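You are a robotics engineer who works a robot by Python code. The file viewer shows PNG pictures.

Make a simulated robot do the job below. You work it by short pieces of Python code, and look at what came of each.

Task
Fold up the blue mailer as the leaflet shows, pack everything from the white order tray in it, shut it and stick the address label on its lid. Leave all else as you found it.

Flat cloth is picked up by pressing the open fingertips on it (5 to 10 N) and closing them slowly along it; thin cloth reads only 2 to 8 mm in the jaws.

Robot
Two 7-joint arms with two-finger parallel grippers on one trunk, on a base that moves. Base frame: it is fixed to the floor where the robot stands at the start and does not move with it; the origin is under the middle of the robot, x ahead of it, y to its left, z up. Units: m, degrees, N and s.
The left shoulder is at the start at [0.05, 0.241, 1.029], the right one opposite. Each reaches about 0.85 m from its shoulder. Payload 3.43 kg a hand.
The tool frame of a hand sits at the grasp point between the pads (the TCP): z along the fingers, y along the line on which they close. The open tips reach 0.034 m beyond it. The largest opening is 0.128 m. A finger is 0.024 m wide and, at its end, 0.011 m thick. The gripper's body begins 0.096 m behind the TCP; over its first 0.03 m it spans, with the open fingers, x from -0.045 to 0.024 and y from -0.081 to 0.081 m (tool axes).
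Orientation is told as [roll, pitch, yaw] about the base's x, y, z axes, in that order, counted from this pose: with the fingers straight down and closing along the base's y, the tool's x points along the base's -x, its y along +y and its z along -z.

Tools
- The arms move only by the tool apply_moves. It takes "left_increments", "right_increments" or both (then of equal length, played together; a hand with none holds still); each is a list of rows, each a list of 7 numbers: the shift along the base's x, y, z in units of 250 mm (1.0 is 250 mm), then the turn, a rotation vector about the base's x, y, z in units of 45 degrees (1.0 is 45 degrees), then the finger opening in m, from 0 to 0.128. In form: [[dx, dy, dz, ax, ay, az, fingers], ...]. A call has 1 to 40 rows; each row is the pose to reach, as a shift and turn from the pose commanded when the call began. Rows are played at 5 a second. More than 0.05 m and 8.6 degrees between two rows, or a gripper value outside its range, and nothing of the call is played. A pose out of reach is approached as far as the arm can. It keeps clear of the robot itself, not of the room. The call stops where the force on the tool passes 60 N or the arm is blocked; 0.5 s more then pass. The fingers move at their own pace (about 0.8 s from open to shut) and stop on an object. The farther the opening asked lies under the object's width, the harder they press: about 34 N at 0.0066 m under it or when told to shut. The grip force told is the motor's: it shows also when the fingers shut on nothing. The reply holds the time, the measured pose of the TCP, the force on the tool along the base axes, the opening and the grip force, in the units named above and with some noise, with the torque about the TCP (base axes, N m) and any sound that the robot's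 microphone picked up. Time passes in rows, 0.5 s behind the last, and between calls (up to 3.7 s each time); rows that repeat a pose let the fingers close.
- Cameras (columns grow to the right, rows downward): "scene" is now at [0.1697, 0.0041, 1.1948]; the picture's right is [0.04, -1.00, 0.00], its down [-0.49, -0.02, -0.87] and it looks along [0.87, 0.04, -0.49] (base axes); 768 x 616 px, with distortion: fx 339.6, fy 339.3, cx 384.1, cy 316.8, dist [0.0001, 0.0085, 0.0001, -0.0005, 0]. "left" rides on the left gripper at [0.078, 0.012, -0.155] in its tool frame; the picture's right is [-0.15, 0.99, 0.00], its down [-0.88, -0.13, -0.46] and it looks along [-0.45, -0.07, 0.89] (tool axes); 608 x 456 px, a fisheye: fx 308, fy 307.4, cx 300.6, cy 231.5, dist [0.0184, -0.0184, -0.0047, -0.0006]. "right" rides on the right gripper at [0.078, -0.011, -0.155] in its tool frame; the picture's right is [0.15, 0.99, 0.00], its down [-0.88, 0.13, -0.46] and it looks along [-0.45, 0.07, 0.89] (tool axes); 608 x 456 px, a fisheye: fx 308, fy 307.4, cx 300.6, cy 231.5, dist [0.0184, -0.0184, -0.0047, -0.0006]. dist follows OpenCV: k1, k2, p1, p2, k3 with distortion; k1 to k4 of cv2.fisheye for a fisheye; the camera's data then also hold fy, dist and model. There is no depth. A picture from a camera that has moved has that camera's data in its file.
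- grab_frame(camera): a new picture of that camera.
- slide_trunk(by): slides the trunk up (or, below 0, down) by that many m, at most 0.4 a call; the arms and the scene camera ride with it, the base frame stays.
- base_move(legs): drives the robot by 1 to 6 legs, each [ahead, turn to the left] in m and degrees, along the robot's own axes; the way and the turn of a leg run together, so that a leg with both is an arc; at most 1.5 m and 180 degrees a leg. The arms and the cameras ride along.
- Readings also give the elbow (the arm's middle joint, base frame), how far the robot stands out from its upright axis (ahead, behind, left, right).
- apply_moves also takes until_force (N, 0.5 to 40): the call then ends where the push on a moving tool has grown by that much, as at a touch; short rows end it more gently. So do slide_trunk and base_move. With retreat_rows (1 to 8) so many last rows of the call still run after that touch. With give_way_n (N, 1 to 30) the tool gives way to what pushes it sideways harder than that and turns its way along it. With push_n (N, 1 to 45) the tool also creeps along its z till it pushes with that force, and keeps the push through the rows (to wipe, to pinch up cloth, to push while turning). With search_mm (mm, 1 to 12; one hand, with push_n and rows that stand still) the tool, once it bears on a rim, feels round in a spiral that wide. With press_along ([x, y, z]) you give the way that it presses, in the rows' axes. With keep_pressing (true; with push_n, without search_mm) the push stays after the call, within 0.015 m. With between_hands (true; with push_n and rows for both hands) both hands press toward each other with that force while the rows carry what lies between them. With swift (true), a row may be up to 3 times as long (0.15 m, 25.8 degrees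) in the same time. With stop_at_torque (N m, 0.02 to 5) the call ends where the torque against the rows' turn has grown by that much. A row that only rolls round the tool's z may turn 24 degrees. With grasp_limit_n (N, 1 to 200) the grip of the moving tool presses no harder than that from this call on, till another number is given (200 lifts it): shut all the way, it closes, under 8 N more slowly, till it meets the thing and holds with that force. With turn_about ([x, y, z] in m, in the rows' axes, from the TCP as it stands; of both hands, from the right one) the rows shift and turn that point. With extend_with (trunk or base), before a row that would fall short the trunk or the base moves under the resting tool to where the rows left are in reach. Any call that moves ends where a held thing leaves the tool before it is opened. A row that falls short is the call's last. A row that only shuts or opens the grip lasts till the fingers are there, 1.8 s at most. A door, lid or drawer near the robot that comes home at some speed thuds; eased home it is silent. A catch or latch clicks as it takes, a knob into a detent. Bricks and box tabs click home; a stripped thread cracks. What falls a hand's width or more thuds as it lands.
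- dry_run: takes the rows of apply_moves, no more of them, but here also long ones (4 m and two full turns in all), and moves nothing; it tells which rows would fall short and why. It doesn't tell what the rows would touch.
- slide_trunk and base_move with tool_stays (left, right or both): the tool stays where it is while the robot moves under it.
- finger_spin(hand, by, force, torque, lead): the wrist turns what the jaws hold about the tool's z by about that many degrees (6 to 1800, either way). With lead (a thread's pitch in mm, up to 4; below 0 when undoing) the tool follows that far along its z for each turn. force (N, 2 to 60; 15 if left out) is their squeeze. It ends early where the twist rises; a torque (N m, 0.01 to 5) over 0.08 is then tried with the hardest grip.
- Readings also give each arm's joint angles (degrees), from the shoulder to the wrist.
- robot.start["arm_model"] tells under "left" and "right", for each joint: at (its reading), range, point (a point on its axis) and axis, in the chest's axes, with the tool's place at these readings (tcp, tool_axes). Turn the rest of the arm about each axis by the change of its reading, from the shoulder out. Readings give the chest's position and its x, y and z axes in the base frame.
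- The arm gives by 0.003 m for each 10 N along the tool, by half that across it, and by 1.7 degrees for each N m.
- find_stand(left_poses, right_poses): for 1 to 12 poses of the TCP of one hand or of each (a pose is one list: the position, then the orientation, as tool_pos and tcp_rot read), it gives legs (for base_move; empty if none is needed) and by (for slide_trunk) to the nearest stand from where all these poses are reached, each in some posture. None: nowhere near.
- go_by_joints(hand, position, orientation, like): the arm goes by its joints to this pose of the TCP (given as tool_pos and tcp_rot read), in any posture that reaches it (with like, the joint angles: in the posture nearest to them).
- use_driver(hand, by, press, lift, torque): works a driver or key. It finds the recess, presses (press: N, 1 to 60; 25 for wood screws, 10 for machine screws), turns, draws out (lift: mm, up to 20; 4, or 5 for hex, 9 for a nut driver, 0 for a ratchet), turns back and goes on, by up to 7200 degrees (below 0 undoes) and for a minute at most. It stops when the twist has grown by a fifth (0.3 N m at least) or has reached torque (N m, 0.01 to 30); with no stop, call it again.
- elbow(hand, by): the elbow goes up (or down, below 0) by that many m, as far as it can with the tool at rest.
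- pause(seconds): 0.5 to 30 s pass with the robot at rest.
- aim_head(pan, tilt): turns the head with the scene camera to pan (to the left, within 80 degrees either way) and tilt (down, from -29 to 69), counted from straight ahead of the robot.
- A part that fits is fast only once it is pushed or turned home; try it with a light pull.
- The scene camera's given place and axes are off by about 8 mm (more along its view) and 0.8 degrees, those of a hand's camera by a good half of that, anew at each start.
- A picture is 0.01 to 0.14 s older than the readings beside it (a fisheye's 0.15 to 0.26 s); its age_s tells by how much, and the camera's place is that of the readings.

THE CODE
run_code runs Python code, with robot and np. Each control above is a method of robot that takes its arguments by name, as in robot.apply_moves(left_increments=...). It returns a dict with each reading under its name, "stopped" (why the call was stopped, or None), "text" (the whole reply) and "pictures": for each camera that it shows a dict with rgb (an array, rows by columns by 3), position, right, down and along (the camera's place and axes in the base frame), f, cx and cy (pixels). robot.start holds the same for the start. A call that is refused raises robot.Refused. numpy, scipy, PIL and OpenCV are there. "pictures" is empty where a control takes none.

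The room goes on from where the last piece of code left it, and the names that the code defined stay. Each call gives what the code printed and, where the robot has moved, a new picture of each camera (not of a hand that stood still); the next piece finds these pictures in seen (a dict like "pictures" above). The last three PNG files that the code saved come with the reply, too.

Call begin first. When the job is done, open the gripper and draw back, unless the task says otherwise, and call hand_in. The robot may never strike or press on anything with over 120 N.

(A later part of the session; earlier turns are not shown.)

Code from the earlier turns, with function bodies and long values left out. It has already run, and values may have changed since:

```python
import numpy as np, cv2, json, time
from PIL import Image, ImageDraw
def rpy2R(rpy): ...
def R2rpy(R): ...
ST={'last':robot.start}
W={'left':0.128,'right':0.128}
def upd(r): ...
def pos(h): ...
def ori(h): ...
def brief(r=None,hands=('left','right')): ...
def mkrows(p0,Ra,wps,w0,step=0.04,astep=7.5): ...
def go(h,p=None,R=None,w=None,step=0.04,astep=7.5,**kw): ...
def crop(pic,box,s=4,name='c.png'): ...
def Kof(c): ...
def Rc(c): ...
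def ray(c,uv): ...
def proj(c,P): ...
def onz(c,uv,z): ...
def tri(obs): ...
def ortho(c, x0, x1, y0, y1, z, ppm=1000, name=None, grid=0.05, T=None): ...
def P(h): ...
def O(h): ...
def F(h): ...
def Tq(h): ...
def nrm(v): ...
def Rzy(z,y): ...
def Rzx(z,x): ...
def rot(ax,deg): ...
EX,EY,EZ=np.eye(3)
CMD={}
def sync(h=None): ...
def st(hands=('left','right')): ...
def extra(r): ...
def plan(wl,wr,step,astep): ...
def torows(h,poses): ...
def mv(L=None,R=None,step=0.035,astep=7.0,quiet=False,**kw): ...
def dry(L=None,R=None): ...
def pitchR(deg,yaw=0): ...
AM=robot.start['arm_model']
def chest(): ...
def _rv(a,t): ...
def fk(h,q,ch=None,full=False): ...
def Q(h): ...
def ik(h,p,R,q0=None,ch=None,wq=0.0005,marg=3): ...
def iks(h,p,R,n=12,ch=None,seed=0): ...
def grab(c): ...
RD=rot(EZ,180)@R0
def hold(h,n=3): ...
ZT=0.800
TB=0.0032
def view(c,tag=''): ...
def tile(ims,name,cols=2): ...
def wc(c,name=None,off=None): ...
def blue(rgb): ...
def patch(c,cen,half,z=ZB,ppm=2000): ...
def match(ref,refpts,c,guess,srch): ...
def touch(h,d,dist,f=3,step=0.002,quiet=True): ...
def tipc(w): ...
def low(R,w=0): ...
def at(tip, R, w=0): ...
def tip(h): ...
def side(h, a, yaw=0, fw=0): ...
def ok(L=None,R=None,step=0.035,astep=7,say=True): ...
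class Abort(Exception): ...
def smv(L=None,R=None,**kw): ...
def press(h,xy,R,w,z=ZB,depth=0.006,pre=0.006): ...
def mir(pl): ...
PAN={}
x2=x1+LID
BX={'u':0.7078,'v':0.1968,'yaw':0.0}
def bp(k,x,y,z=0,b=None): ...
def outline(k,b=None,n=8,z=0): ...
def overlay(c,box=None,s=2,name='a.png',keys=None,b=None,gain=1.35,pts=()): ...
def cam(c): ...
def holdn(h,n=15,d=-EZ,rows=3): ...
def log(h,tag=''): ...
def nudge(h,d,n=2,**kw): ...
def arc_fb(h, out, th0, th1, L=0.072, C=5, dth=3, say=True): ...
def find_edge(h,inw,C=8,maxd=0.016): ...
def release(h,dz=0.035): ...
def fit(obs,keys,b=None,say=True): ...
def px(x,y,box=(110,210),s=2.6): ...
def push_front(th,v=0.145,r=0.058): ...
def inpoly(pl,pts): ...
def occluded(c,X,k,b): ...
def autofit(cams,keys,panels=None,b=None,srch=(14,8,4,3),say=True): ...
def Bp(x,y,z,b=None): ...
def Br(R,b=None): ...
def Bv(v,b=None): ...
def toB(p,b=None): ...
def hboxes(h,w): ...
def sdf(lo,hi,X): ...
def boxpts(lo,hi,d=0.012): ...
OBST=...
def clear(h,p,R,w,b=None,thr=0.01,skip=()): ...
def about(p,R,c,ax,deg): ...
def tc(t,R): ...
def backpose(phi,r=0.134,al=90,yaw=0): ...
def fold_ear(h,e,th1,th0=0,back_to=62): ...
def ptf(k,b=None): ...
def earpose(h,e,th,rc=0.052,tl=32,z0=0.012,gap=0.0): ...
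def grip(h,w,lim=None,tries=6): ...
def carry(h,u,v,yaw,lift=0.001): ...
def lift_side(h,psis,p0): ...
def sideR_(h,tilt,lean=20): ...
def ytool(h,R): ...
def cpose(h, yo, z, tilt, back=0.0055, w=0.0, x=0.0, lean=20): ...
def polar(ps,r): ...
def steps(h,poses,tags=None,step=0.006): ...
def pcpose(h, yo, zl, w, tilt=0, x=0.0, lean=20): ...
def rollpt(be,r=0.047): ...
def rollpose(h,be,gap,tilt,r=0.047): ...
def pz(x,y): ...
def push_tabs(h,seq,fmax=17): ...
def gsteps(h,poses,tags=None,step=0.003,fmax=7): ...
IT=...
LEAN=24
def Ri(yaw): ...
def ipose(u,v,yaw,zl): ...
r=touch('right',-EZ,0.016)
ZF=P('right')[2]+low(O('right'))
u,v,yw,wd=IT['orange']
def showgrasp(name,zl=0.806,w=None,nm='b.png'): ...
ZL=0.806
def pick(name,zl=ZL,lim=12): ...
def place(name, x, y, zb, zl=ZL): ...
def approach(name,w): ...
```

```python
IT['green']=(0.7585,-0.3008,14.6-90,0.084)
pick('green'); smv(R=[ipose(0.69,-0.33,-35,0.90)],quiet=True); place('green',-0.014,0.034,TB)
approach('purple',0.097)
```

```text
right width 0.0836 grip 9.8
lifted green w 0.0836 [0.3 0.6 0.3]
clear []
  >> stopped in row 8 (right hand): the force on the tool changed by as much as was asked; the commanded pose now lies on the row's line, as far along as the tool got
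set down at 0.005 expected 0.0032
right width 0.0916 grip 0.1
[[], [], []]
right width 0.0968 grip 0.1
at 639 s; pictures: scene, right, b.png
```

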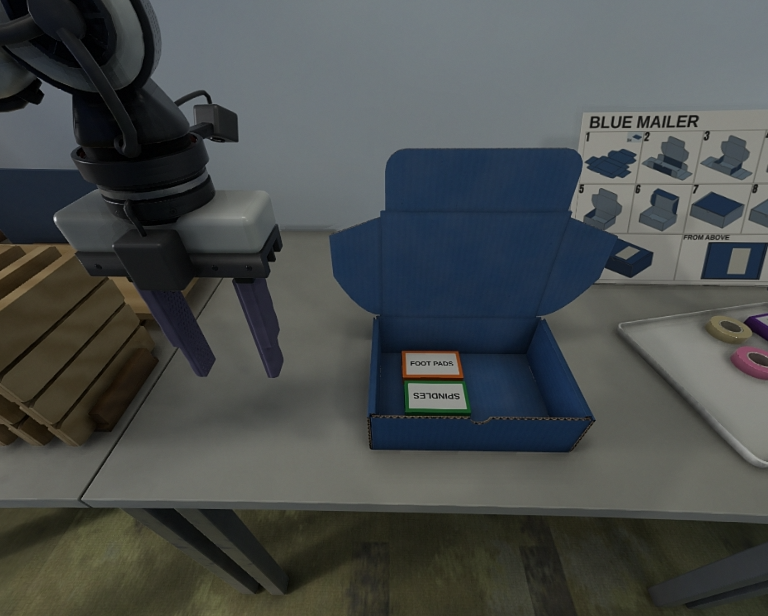

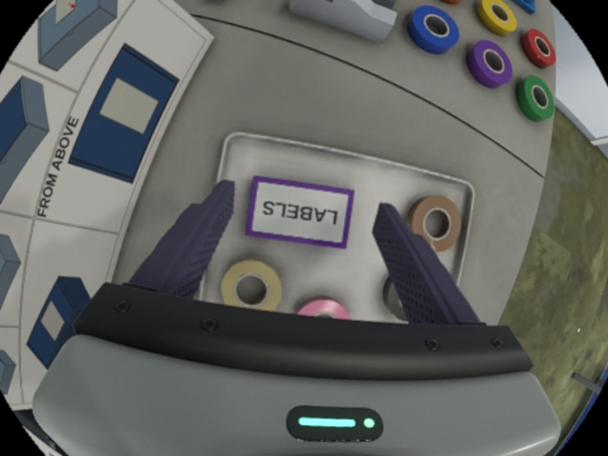

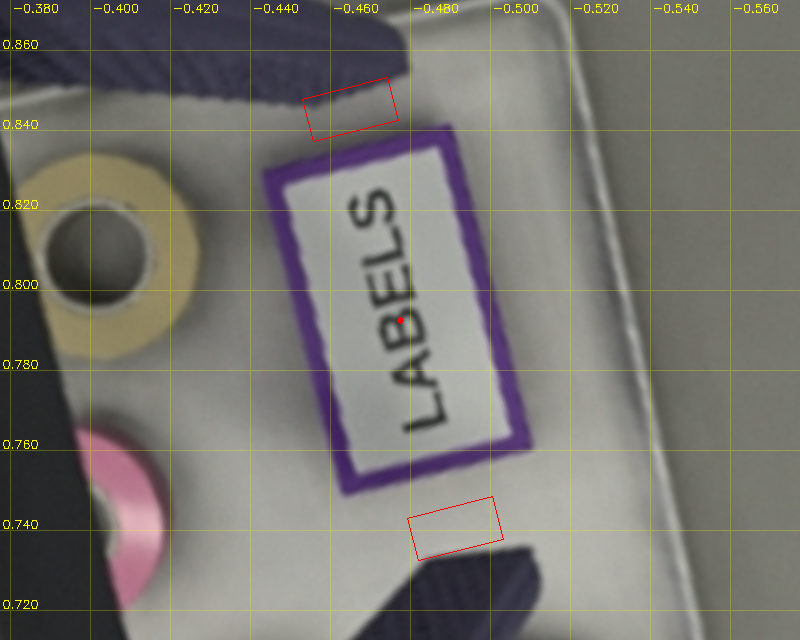

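```python
IT['purple']=(0.7945,-0.477,14.1-90,0.084)
pick('purple'); smv(R=[ipose(0.69,-0.35,-35,0.90)],quiet=True); place('purple',0.016,0.034,0.0222)
IT['pink']=(0.738,-0.3915,0,0.052)
approach('pink',0.068)
```

```text
right width 0.0846 grip 9.5
lifted purple w 0.0846 [-0.8 -0.2 -0.3]
clear []
  >> stopped in row 9 (right hand): the force on the tool changed by as much as was asked; the commanded pose now lies on the row's line, as far along as the tool got
set down at 0.0204 expected 0.0222
right width 0.0926 grip 0.1
[[], [], []]
right width 0.0685 grip 0.0
at 663 s; pictures: scene, right, b.png
```

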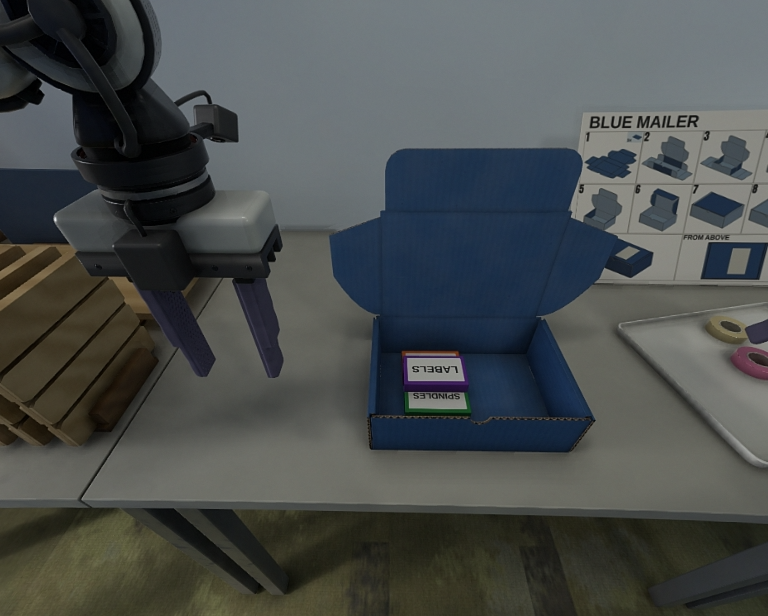

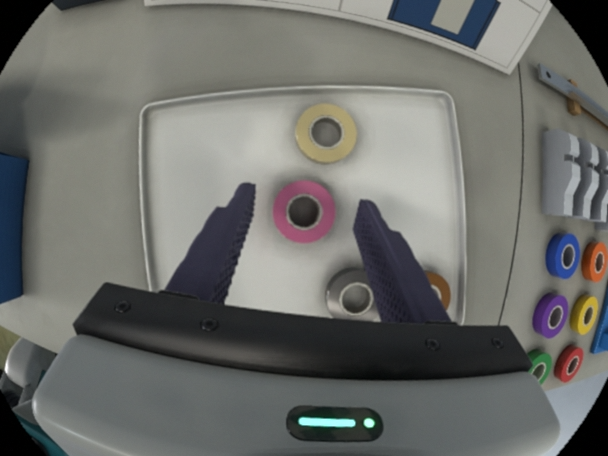

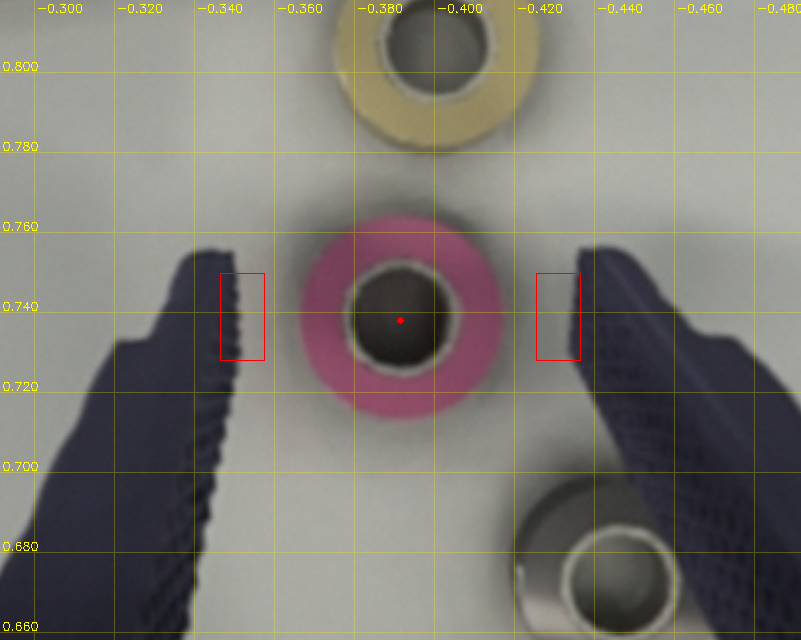

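```python
IT['pink']=(0.7385,-0.3915,0,0.051)
pick('pink'); place('pink',0.042,-0.058,TB)
IT['yellow']=(0.807,-0.4005,0,0.051)
approach('yellow',0.066)
```

```text
right width 0.0511 grip 10.2
lifted pink w 0.0511 [-0.4 -0.4 -0.1]
clear []
  >> stopped in row 9 (right hand): the force on the tool changed by as much as was asked; the commanded pose now lies on the row's line, as far along as the tool got
set down at 0.0016 expected 0.0032
right width 0.0591 grip 0.1
[[], [], []]
right width 0.0661 grip 0.1
at 685 s; pictures: scene, right, b.png
```

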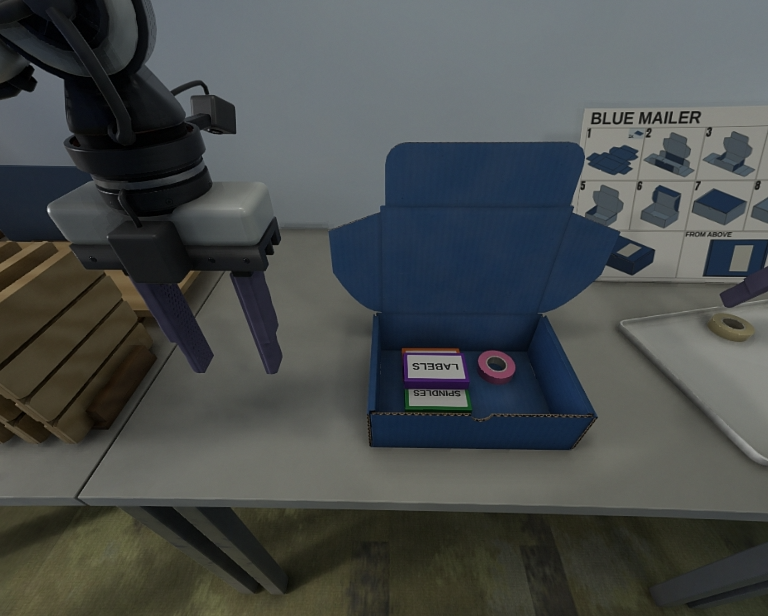

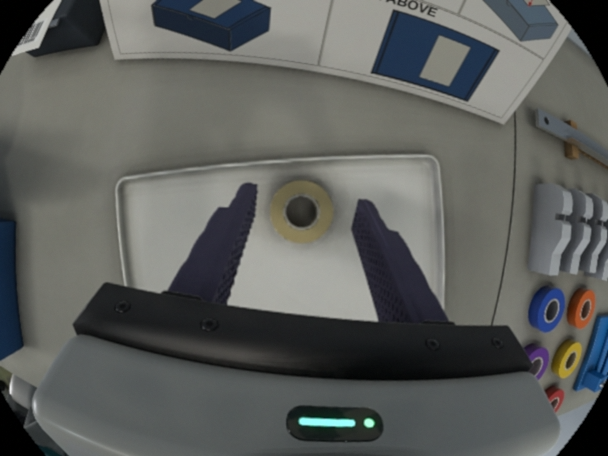

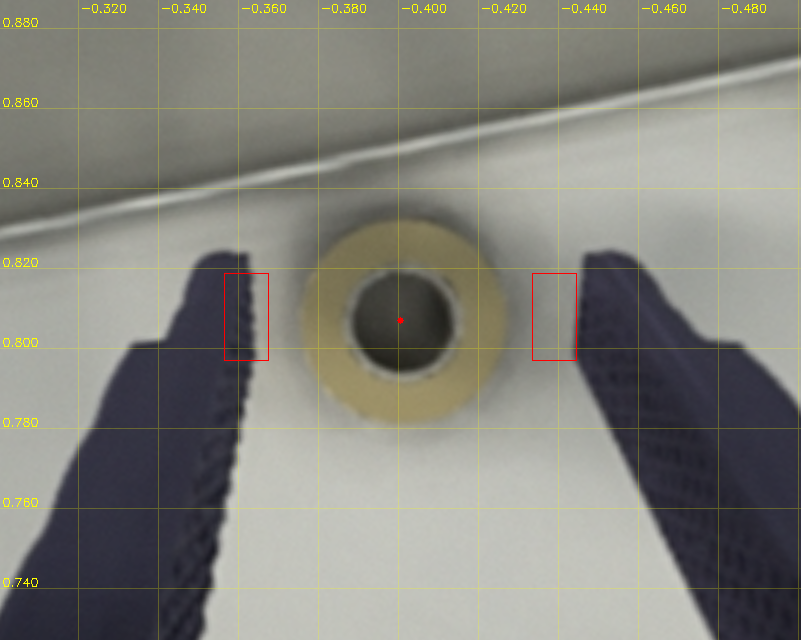

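```python
IT['yellow']=(0.8068,-0.4012,0,0.051)
pick('yellow'); place('yellow',-0.014,-0.058,TB)
IT['black']=(0.6715,-0.4465,38,0.051)
approach('black',0.062)
```

```text
right width 0.0504 grip 9.7
lifted yellow w 0.0504 [ 0.6 -0.6 -0.5]
clear []
  >> stopped in row 8 (right hand): the force on the tool changed by as much as was asked; the commanded pose now lies on the row's line, as far along as the tool got
set down at 0.0031 expected 0.0032
right width 0.0584 grip 0.0
[[], [], []]
right width 0.0618 grip 0.0
at 708 s; pictures: scene, right, b.png
```

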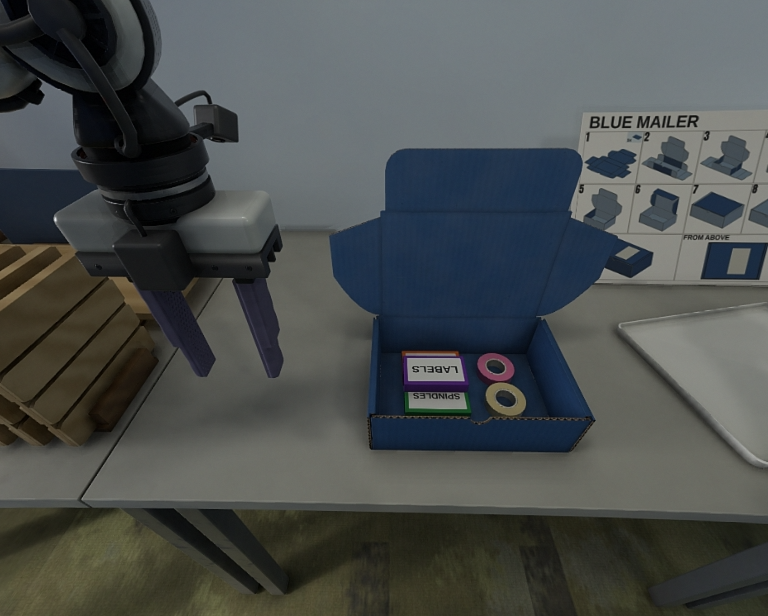

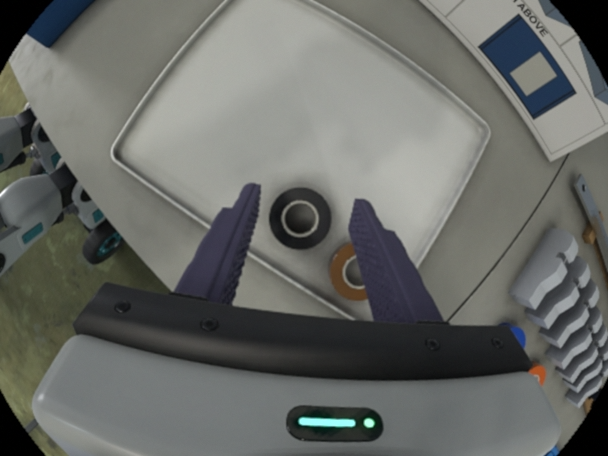

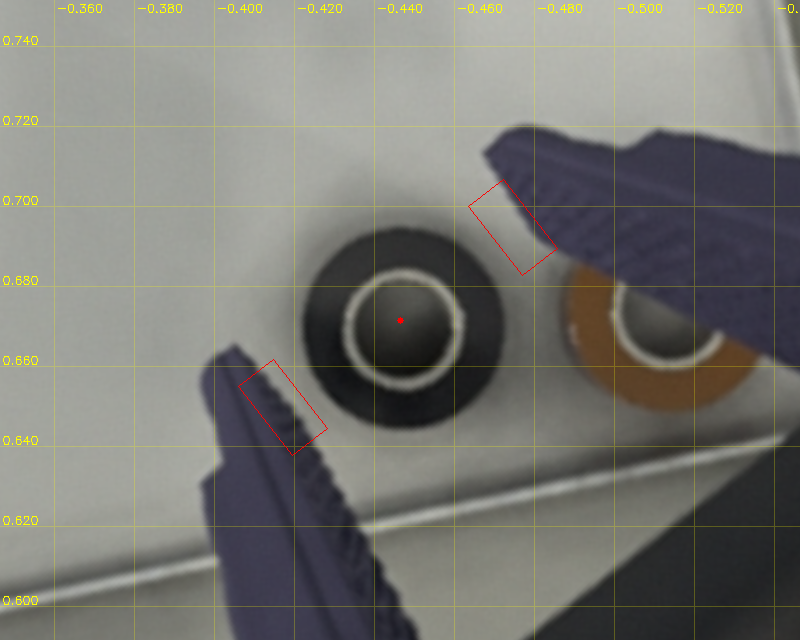

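```python
import inspect
print(IT)
st()
```

```text
{'orange': (0.655, -0.3335, 12.7, 0.083), 'green': (0.7585, -0.3008, -75.4, 0.084), 'purple': (0.7945, -0.477, -75.9, 0.084), 'pink': (0.7385, -0.3915, 0, 0.051), 'yellow': (0.8068, -0.4012, 0, 0.051), 'black': (0.6715, -0.4465, 38, 0.051), 'brown': (0.6745, -0.514, 0, 0.052)}
t 708.1 stopped: None
  l P [0.6194 0.297  0.9627] err [-0.6 -3.  -1.3] [-0.  -0.1 -0.3] F [ 0.1 -0.7  0.9] w 0.0606 gf 0.0 q [118  41 -98 109 -66  93  67]
  r P [ 0.6661 -0.4511  0.8957] err [ 2.4  1.5 -0.2] [-0.3 -0.1 -0.2] F [-0.9 -0.3  0. ] w 0.0618 gf 0.1 q [ 76  89 -66  74 -74  84 -51]
at 708 s; pictures: none, as the robot has not moved
```

```python
IT['black']=(0.6695,-0.4473,38,0.051)
smv(R=[ipose(0.6695,-0.4473,38,0.86),(None,)],step=0.01,quiet=True)
pick('black')
```

```text
right width 0.0513 grip 9.8
lifted black w 0.0513 [ 1.1 -0.6 -0.1]
at 715 s; pictures: scene, right
```

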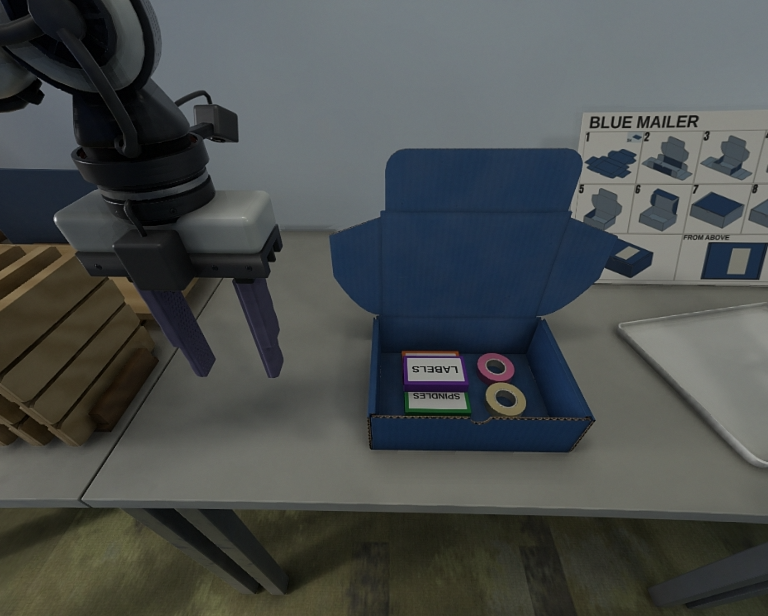

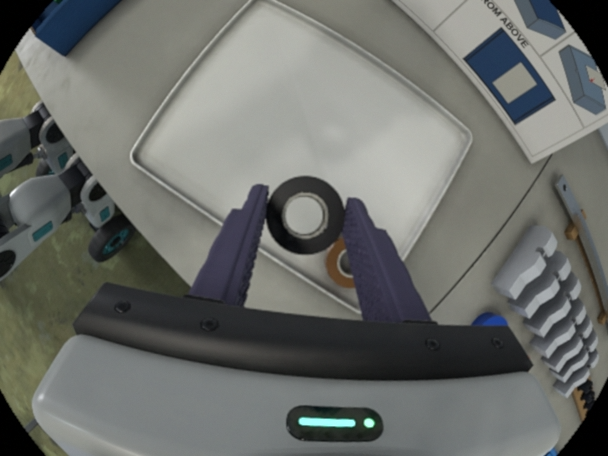

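```python
place('black',0.042,-0.058,0.021)
```

```text
clear []
  >> stopped in row 9 (right hand): the force on the tool changed by as much as was asked; the commanded pose now lies on the row's line, as far along as the tool got
set down at 0.0178 expected 0.021
right width 0.0593 grip 0.0
at 726 s; pictures: scene, right
```

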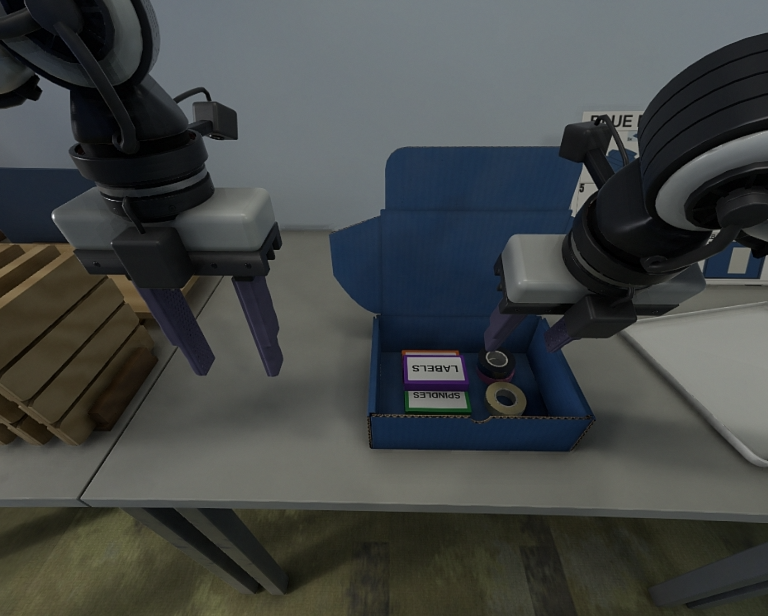

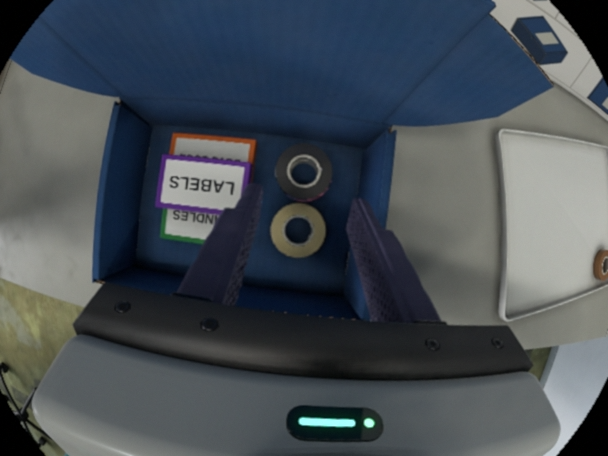

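```python
IT['brown']=(0.674,-0.514,38,0.052)
approach('brown',0.062)
```

```text
[[], [], []]
right width 0.0623 grip 0.0
at 731 s; pictures: scene, right, b.png
```

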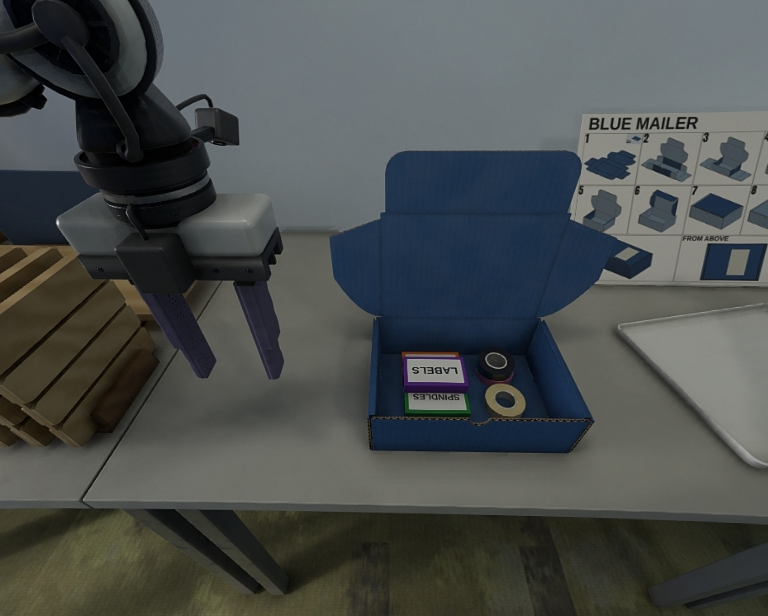

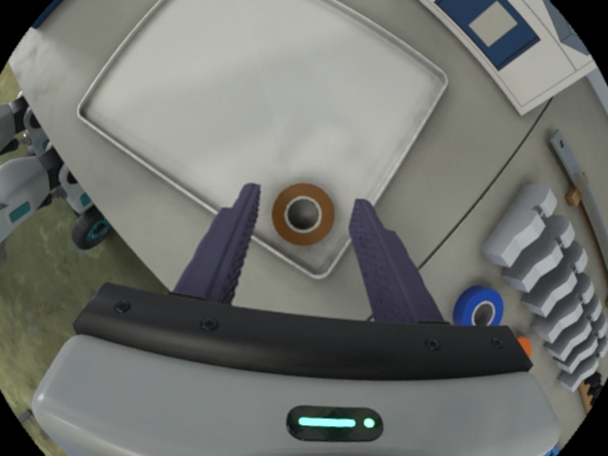

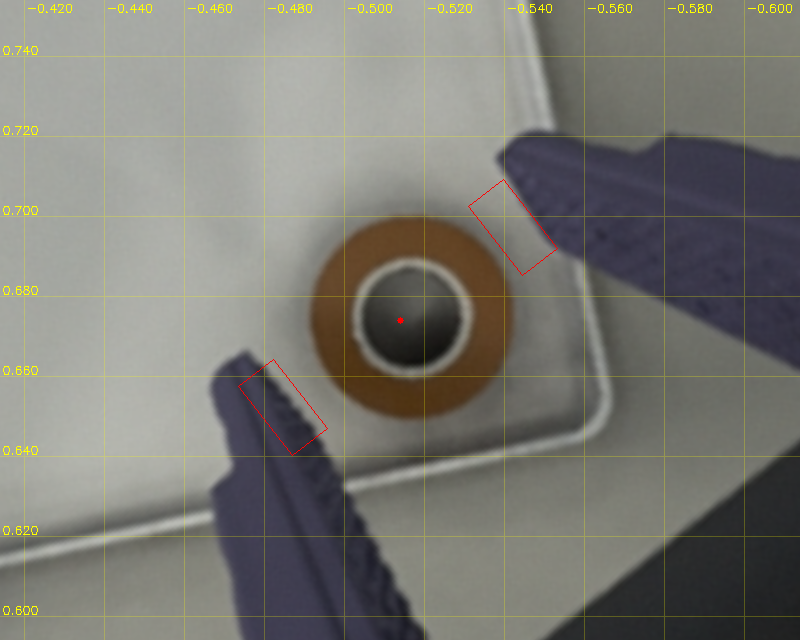

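```python
c=wc(view('right'))
u0,v0=0.675,-0.517
im=ortho(c,u0-0.08,u0+0.08,v0-0.1,v0+0.1,0.813,4000,None,0.02)
def foot(u,v,yw,zl,w,zmax=0.816):
    p,R=ipose(u,v,yw,zl); out=[]
    for s in(-1,1):
        g=np.array([(x,s*y,z) for x in np.linspace(-.012,.012,9) for y in (w/2,w/2+.011+0.001) for z in np.linspace(0.0,0.034,35)])@R.T+p
        g=g[g[:,2]<zmax]; out.append(g)
    return out
for yw,col in((50,(255,0,0)),(57,(0,0,255))):
  for g in foot(u0,v0,yw,0.807,0.058):
    pts=np.int32(np.c_[(v0+0.1-g[:,1])*4000,(u0+0.08-g[:,0])*4000])
    cv2.polylines(im,[cv2.convexHull(pts)],True,col,1)
Image.fromarray(im).save('b.png')
for yw in(45,50,57):
    print(yw, ok(R=[ipose(u0,v0,yw,0.86)+(0.058,),ipose(u0,v0,yw,0.807)]))
```

```text
45 (True, 'every row is in reach')
50 (True, 'every row is in reach')
57 (True, 'every row is in reach')
at 732 s; pictures: scene, b.png
```

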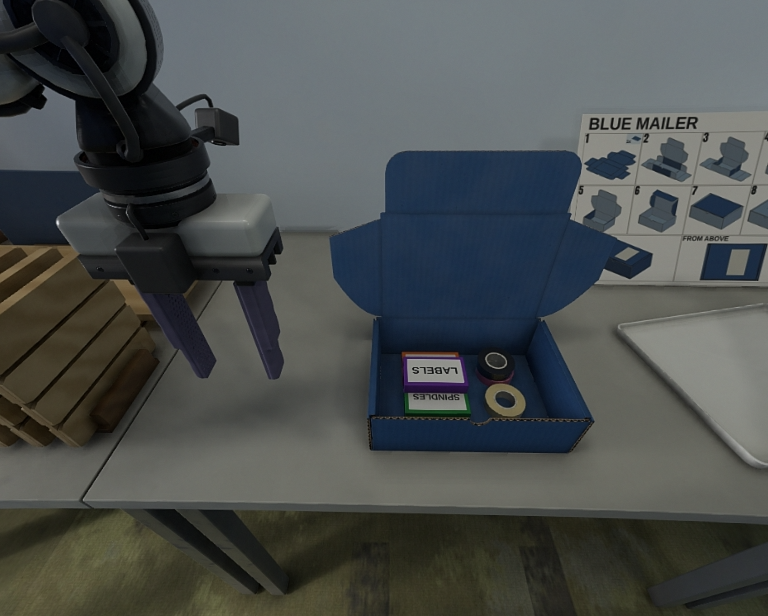

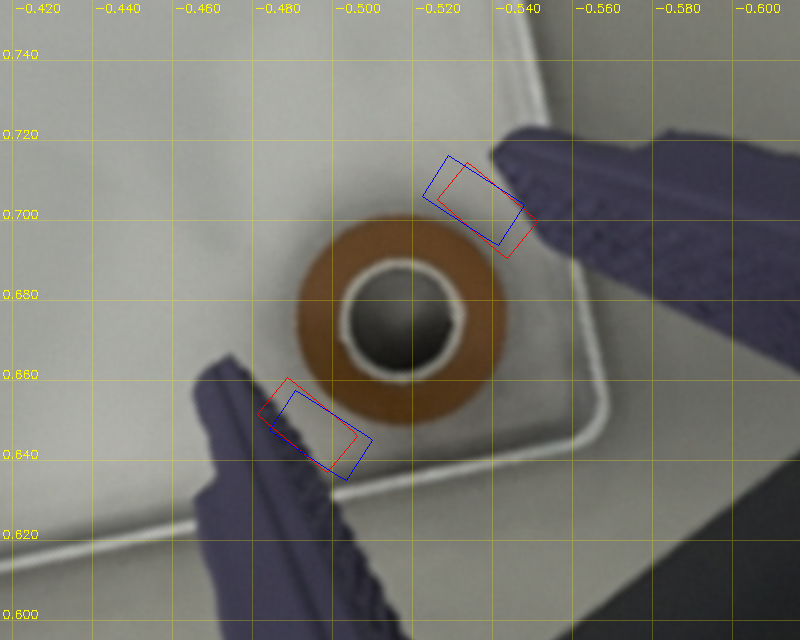

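```python
IT['brown']=(0.675,-0.517,46,0.051)
smv(R=[ipose(0.675,-0.517,46,0.86)+(0.0585,),(None,)],step=0.01,quiet=True); grip('right',0.0585,200)
pick('brown',zl=0.808)
```

```text
right width 0.058 grip 0.0
right width 0.0512 grip 10.4
lifted brown w 0.0512 [-0.4  0.  -0.2]
at 739 s; pictures: scene, right
```

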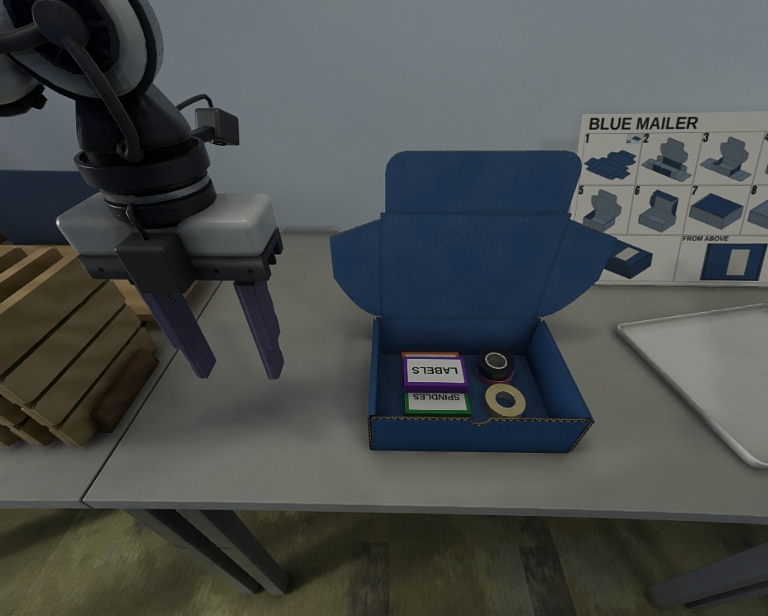

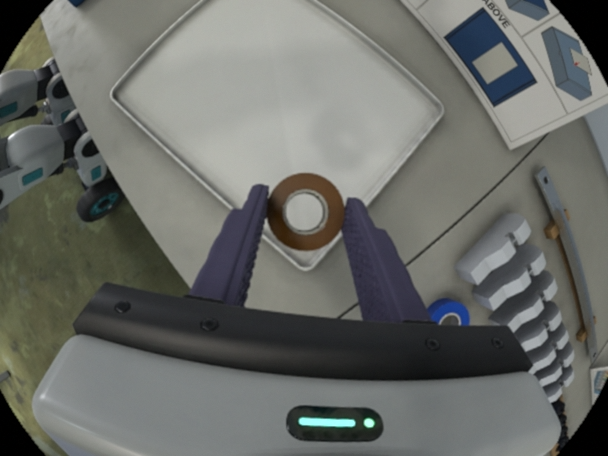

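```python
place('brown',-0.014,-0.058,0.0195,zl=0.808)
```

```text
clear []
  >> stopped in row 9 (right hand): the force on the tool changed by as much as was asked; the commanded pose now lies on the row's line, as far along as the tool got
set down at 0.0176 expected 0.0195
right width 0.0593 grip 0.1
at 750 s; pictures: scene, right
```

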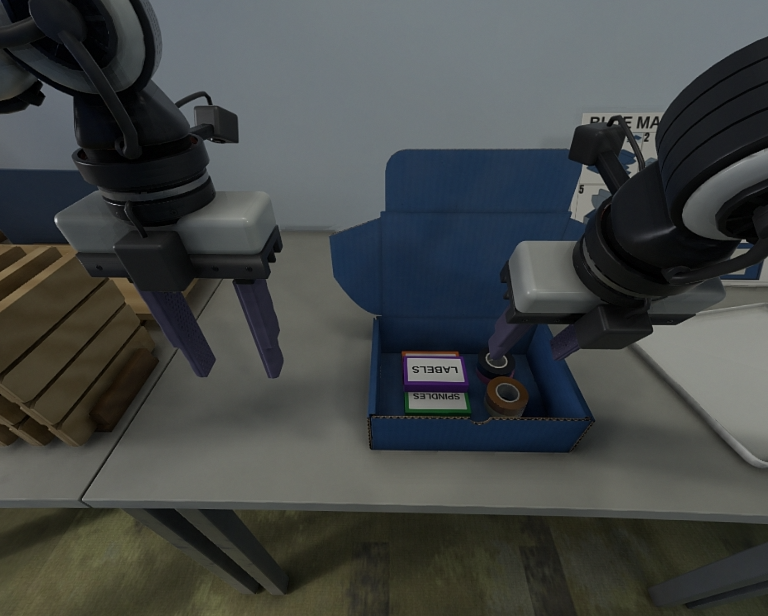

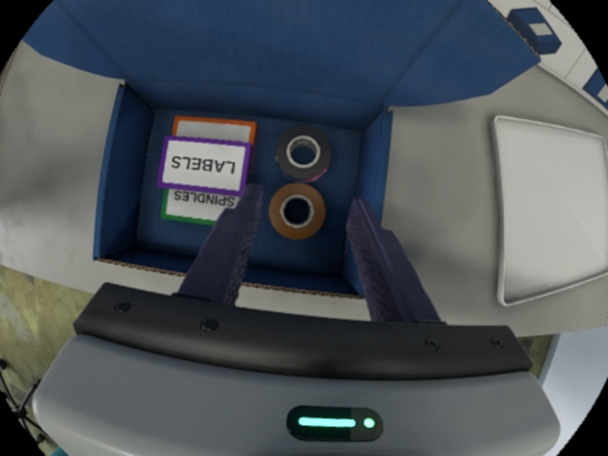

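```python
for k,v in PAN.items(): print(k,v)
print(BX); print(OBST); print(RD)
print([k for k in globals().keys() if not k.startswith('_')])
```

```text
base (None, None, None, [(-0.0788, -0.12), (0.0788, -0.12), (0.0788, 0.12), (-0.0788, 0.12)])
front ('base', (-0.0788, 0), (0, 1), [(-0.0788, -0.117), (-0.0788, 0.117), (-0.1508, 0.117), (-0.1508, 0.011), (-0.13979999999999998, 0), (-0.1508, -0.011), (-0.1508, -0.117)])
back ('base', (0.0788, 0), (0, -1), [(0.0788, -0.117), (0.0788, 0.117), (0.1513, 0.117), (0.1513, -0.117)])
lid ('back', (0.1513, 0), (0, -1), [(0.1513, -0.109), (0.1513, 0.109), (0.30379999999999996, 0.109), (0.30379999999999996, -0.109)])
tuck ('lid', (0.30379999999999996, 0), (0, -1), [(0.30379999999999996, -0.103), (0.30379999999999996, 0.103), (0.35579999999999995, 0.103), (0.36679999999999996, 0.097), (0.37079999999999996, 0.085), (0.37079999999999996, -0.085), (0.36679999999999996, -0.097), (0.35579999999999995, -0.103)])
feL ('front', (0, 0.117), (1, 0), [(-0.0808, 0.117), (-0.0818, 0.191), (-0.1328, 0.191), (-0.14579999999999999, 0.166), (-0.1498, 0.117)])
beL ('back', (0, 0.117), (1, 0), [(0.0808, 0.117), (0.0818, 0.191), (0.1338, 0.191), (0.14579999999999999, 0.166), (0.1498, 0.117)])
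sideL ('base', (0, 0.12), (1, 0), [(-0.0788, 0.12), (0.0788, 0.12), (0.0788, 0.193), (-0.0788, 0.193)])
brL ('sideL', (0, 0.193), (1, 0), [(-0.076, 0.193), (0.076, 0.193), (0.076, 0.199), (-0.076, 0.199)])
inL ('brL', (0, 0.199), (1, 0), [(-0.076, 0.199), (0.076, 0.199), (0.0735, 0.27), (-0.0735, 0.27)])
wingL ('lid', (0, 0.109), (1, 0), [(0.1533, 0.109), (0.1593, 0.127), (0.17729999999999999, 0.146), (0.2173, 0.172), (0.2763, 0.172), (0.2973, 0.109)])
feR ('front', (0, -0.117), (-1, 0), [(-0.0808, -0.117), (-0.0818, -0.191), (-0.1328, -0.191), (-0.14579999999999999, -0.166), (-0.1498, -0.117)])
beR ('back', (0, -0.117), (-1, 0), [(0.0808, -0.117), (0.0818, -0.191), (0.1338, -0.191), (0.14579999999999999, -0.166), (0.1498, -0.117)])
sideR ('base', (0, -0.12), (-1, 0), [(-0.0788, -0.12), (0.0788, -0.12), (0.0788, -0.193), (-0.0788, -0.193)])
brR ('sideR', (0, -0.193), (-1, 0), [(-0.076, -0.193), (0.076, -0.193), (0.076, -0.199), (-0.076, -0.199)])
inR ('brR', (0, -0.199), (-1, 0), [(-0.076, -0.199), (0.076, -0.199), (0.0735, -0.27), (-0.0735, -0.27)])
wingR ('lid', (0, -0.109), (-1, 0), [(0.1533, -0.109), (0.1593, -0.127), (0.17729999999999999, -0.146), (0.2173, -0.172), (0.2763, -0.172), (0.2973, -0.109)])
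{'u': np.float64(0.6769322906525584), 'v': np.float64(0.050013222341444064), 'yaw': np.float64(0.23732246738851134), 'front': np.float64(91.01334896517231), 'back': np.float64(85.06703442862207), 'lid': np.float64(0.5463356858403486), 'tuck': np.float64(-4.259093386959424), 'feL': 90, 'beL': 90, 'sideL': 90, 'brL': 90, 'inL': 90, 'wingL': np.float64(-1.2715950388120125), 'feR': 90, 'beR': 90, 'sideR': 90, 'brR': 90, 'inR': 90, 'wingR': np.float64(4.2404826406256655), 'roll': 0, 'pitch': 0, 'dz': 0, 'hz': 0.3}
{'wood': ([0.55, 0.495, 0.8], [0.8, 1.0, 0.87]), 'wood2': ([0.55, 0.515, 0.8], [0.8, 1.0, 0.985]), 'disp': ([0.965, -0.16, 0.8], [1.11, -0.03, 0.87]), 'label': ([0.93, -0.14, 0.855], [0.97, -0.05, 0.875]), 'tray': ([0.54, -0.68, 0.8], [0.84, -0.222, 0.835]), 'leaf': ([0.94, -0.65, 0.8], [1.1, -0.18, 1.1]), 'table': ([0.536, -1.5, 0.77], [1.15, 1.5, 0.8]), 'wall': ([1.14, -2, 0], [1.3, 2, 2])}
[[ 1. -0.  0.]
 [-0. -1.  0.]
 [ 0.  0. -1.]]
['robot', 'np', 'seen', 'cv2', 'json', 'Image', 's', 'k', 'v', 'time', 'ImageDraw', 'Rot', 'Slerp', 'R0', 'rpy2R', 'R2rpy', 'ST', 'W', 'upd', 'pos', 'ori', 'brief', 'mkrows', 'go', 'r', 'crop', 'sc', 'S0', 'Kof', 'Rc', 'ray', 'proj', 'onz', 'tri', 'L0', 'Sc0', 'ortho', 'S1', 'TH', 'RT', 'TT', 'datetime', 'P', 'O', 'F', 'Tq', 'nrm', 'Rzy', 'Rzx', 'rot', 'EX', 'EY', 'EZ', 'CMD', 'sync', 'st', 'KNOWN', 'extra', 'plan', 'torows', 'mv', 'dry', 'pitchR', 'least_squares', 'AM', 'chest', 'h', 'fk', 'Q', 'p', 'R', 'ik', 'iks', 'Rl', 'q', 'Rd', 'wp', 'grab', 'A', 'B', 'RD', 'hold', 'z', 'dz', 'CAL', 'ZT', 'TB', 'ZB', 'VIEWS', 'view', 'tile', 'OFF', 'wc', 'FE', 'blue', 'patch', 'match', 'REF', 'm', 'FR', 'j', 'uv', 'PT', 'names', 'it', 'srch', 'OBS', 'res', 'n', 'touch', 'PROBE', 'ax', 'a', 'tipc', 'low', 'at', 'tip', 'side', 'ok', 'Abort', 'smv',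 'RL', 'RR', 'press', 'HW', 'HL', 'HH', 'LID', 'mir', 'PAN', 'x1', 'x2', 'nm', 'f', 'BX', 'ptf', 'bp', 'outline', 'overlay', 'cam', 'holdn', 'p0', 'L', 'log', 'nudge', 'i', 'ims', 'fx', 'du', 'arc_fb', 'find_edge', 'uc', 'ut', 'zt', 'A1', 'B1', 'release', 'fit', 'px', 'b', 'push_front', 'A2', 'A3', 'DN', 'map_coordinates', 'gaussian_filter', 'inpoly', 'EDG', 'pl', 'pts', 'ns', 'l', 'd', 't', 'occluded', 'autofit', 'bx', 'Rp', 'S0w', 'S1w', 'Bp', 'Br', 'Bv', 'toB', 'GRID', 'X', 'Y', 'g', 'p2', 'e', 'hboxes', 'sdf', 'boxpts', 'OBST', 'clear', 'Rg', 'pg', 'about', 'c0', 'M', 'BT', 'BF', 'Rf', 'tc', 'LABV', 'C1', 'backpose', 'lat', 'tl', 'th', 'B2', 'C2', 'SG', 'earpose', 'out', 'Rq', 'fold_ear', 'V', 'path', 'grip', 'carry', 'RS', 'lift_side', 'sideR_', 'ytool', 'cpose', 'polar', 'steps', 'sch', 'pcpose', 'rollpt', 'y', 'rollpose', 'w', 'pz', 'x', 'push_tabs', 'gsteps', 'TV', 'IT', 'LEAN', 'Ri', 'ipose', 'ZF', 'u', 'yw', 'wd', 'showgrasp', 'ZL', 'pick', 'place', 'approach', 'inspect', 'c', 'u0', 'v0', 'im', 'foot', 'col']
at 750 s; pictures: none, as the robot has not moved
```

```python
smv(R=[ipose(0.66,-0.25,0,0.93)],quiet=True)
Rl=rot(EZ,-15)@rot(EY,-75)@RD
print(ok(R=[(np.array([0.80,-0.36,0.95]),Rl)]))
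print(clear('right',np.array([0.80,-0.36,0.95]),Rl,0.06))
Rl=rot(EZ,-15)@rot(EY,-62)@RD
print(ok(R=[(np.array([0.80,-0.36,0.93]),Rl)]))
c=cam('scene')
crop(c,(570,100,768,295),5,'a.png')
```

```text
(True, 'every row is in reach')
[]
(True, 'every row is in reach')
at 752 s; pictures: scene, right, a.png
```

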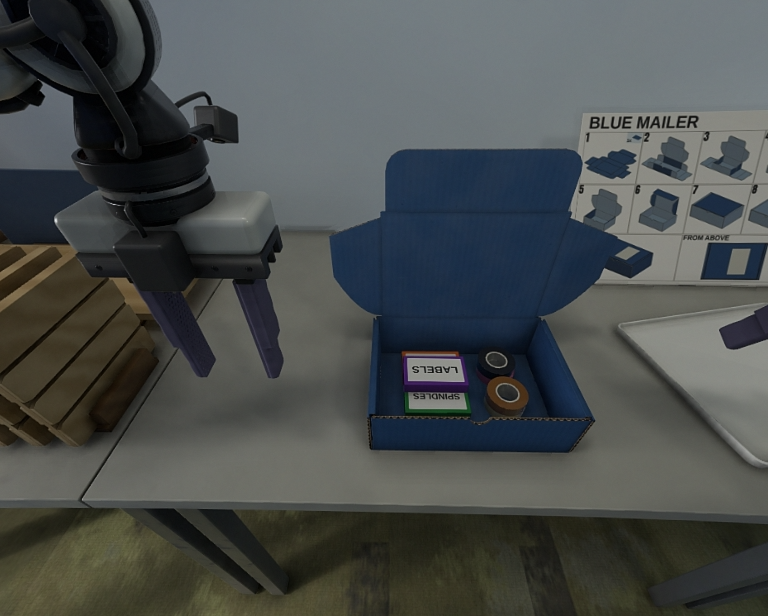

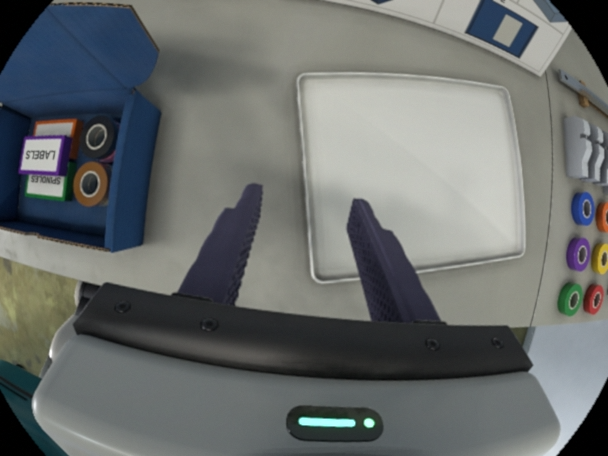

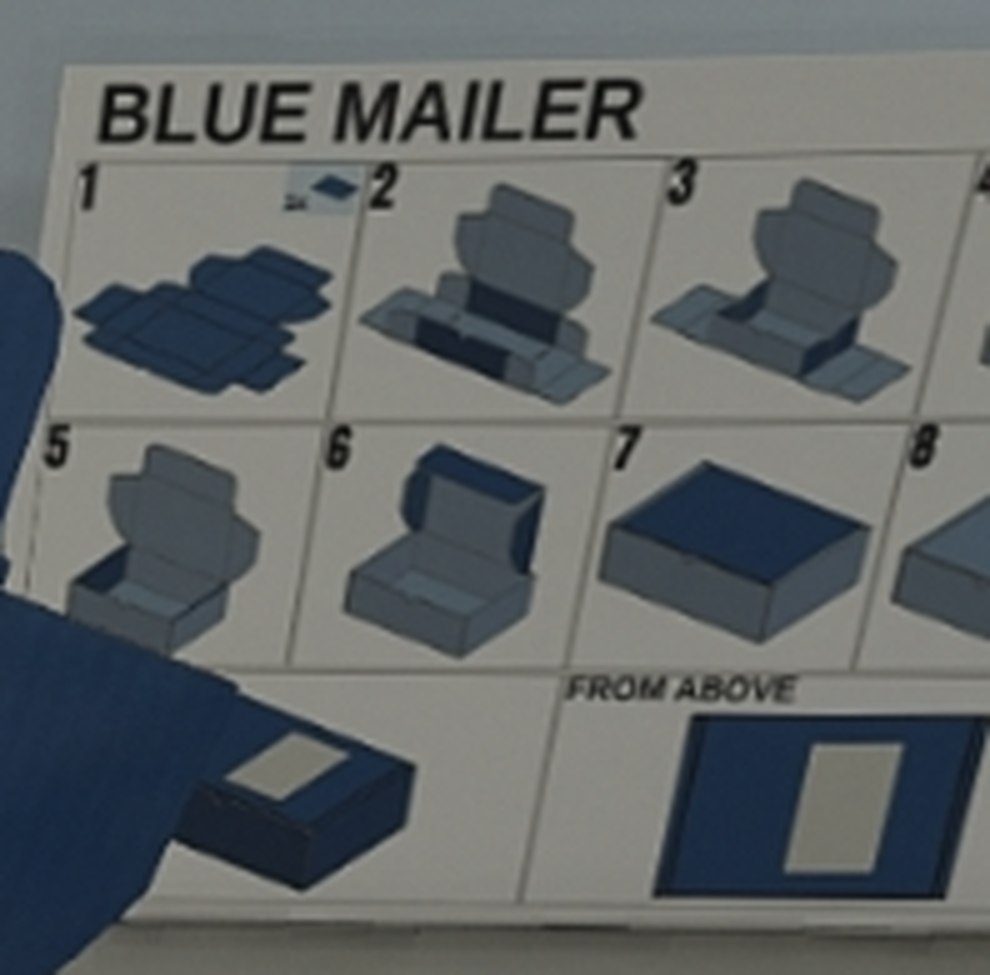

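```python
cs=[cam('scene'),cam('left'),cam('right')]
autofit(cs,['u','v','yaw','back','lid','tuck','wingL','wingR'],panels=['lid','tuck','wingL','wingR','front','sideL','sideR'],srch=(6,4,3))
tile([overlay(cs[0],(300,130,640,470),2,None,keys=['lid','tuck','wingL','wingR','front','back']),overlay(cs[2],(0,0,304,304),2.2,None,keys=['lid','tuck','wingL','wingR','front','back','sideR'])],'a.png')
print(AM['left']['range'],AM['right']['range'],chest())
def gp(k,x,y,d,flip=1,b=None,back=0,off=0):
    # tip centre at flat (x,y) of panel k, fingers along flat direction d, tool y = flip*panel normal
    Rk,t=ptf(k,b); z=Rk@nrm([d[0],d[1],0]); R=Rzy(z,flip*Rk[:,2])
    return (tc(Rk@np.array([x,y,off])+t-z*back,R),R)
def bw(**kw): b=dict(BX); b.update(kw); return b
def tuckpose(h,th,phi=45,flip=1,b=None,back=0):
    s=1 if h=='left' else -1; b=dict(b or BX); b['tuck']=th
    return gp('tuck',x2+0.028,s*0.065,(-np.cos(np.radians(phi)),-s*np.sin(np.radians(phi))),flip,b,back)
def ikpath(h,poses,q0=None,ch=None):
    out=[];q=q0
    for p,R in poses:
        q,e,a=ik(h,p,R,q,ch); out.append((q,e,a))
    return out
for h in('left','right'):
  for phi in(45,60):
    for flip in(1,-1):
        ps=[tuckpose(h,t,phi,flip) for t in(0,25,50,75,100)]
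        o=ikpath(h,ps)
        print(h,phi,flip,'camdir',np.round(ps[0][1][:,0],1),[(round(e*1000),round(a)) for q,e,a in o],np.round(o[0][0]),np.round(o[-1][0]))
```

```text
{'u': 0.6771, 'v': 0.0488, 'yaw': 0.1, 'back': 85.9, 'lid': -0.7, 'tuck': -3.1, 'wingL': 2.2, 'wingR': -1.0} med 0.38 {'lid': 2, 'tuck': 58, 'wingL': 39, 'wingR': 59, 'front': 121, 'sideL': 43, 'sideR': 42}
[[-66.0, 170.0], [-23.0, 147.0], [-147.0, 147.0], [2.0, 144.0], [-164.0, 164.0], [-115.0, 115.0], [-172.0, 172.0]] [[-66.0, 170.0], [-23.0, 147.0], [-147.0, 147.0], [2.0, 144.0], [-164.0, 164.0], [-115.0, 115.0], [-172.0, 172.0]] (array([0.2229, 0.1324, 1.0596]), array([[ 0.9998, -0.0204,  0.0001],
       [ 0.0204,  0.9998,  0.0001],
       [-0.0001, -0.0002,  1.    ]]))
left 45 1 camdir [ 0.1 -0.7  0.7] [(0, 0), (0, 0), (0, 0), (0, 0), (0, 0)] [101.  17. -71.  55. -57.  87. -44.] [  37.   33.  -43.  129. -161.   35.  -60.]
left 45 -1 camdir [-0.1  0.7 -0.7] [(0, 0), (0, 0), (0, 0), (0, 0), (0, 0)] [111.  19. -93.  55. -38.  79. 130.] [  37.   33.  -43.  129. -161.   35.  120.]
left 60 1 camdir [ 0.1 -0.5  0.9] [(0, 0), (0, 0), (0, 0), (0, 0), (0, 0)] [ 90.  25. -63.  65. -54.  76. -46.] [  59.   49.  -63.  118. -118.    9.  -83.]
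left 60 -1 camdir [-0.1  0.5 -0.9] [(0, 0), (0, 0), (0, 0), (0, 0), (0, 0)] [104.  28. -91.  65. -30.  67. 124.] [  63.   50.  -68.  118. -128.    7.  109.]
right 45 1 camdir [-0.1 -0.7 -0.7] [(0, 0), (0, 0), (0, 0), (0, 0), (0, 0)] [ 96.  36. -60.  57. -61. 102. 128.] [ 53.  82. -62. 129. -88.  -8.  75.]
right 45 -1 camdir [0.1 0.7 0.7] [(0, 0), (0, 0), (0, 0), (0, 0), (0, 0)] [ 90.  33. -46.  57. -71. 108. -50.] [  22.   77.  -28.  129. -107.    0.  -90.]
right 60 1 camdir [-0.1 -0.5 -0.9] [(0, 0), (0, 0), (0, 0), (0, 0), (0, 0)] [ 88.  43. -57.  61. -50.  93. 124.] [ 20.  61. -12. 114. -47.  34.  27.]
right 60 -1 camdir [0.1 0.5 0.9] [(0, 0), (0, 0), (0, 0), (0, 0), (0, 0)] [ 80.  37. -37.  61. -64. 101. -51.] [  18.   37.    6.  114.  -74.   56. -137.]
at 752 s; pictures: a.png
```

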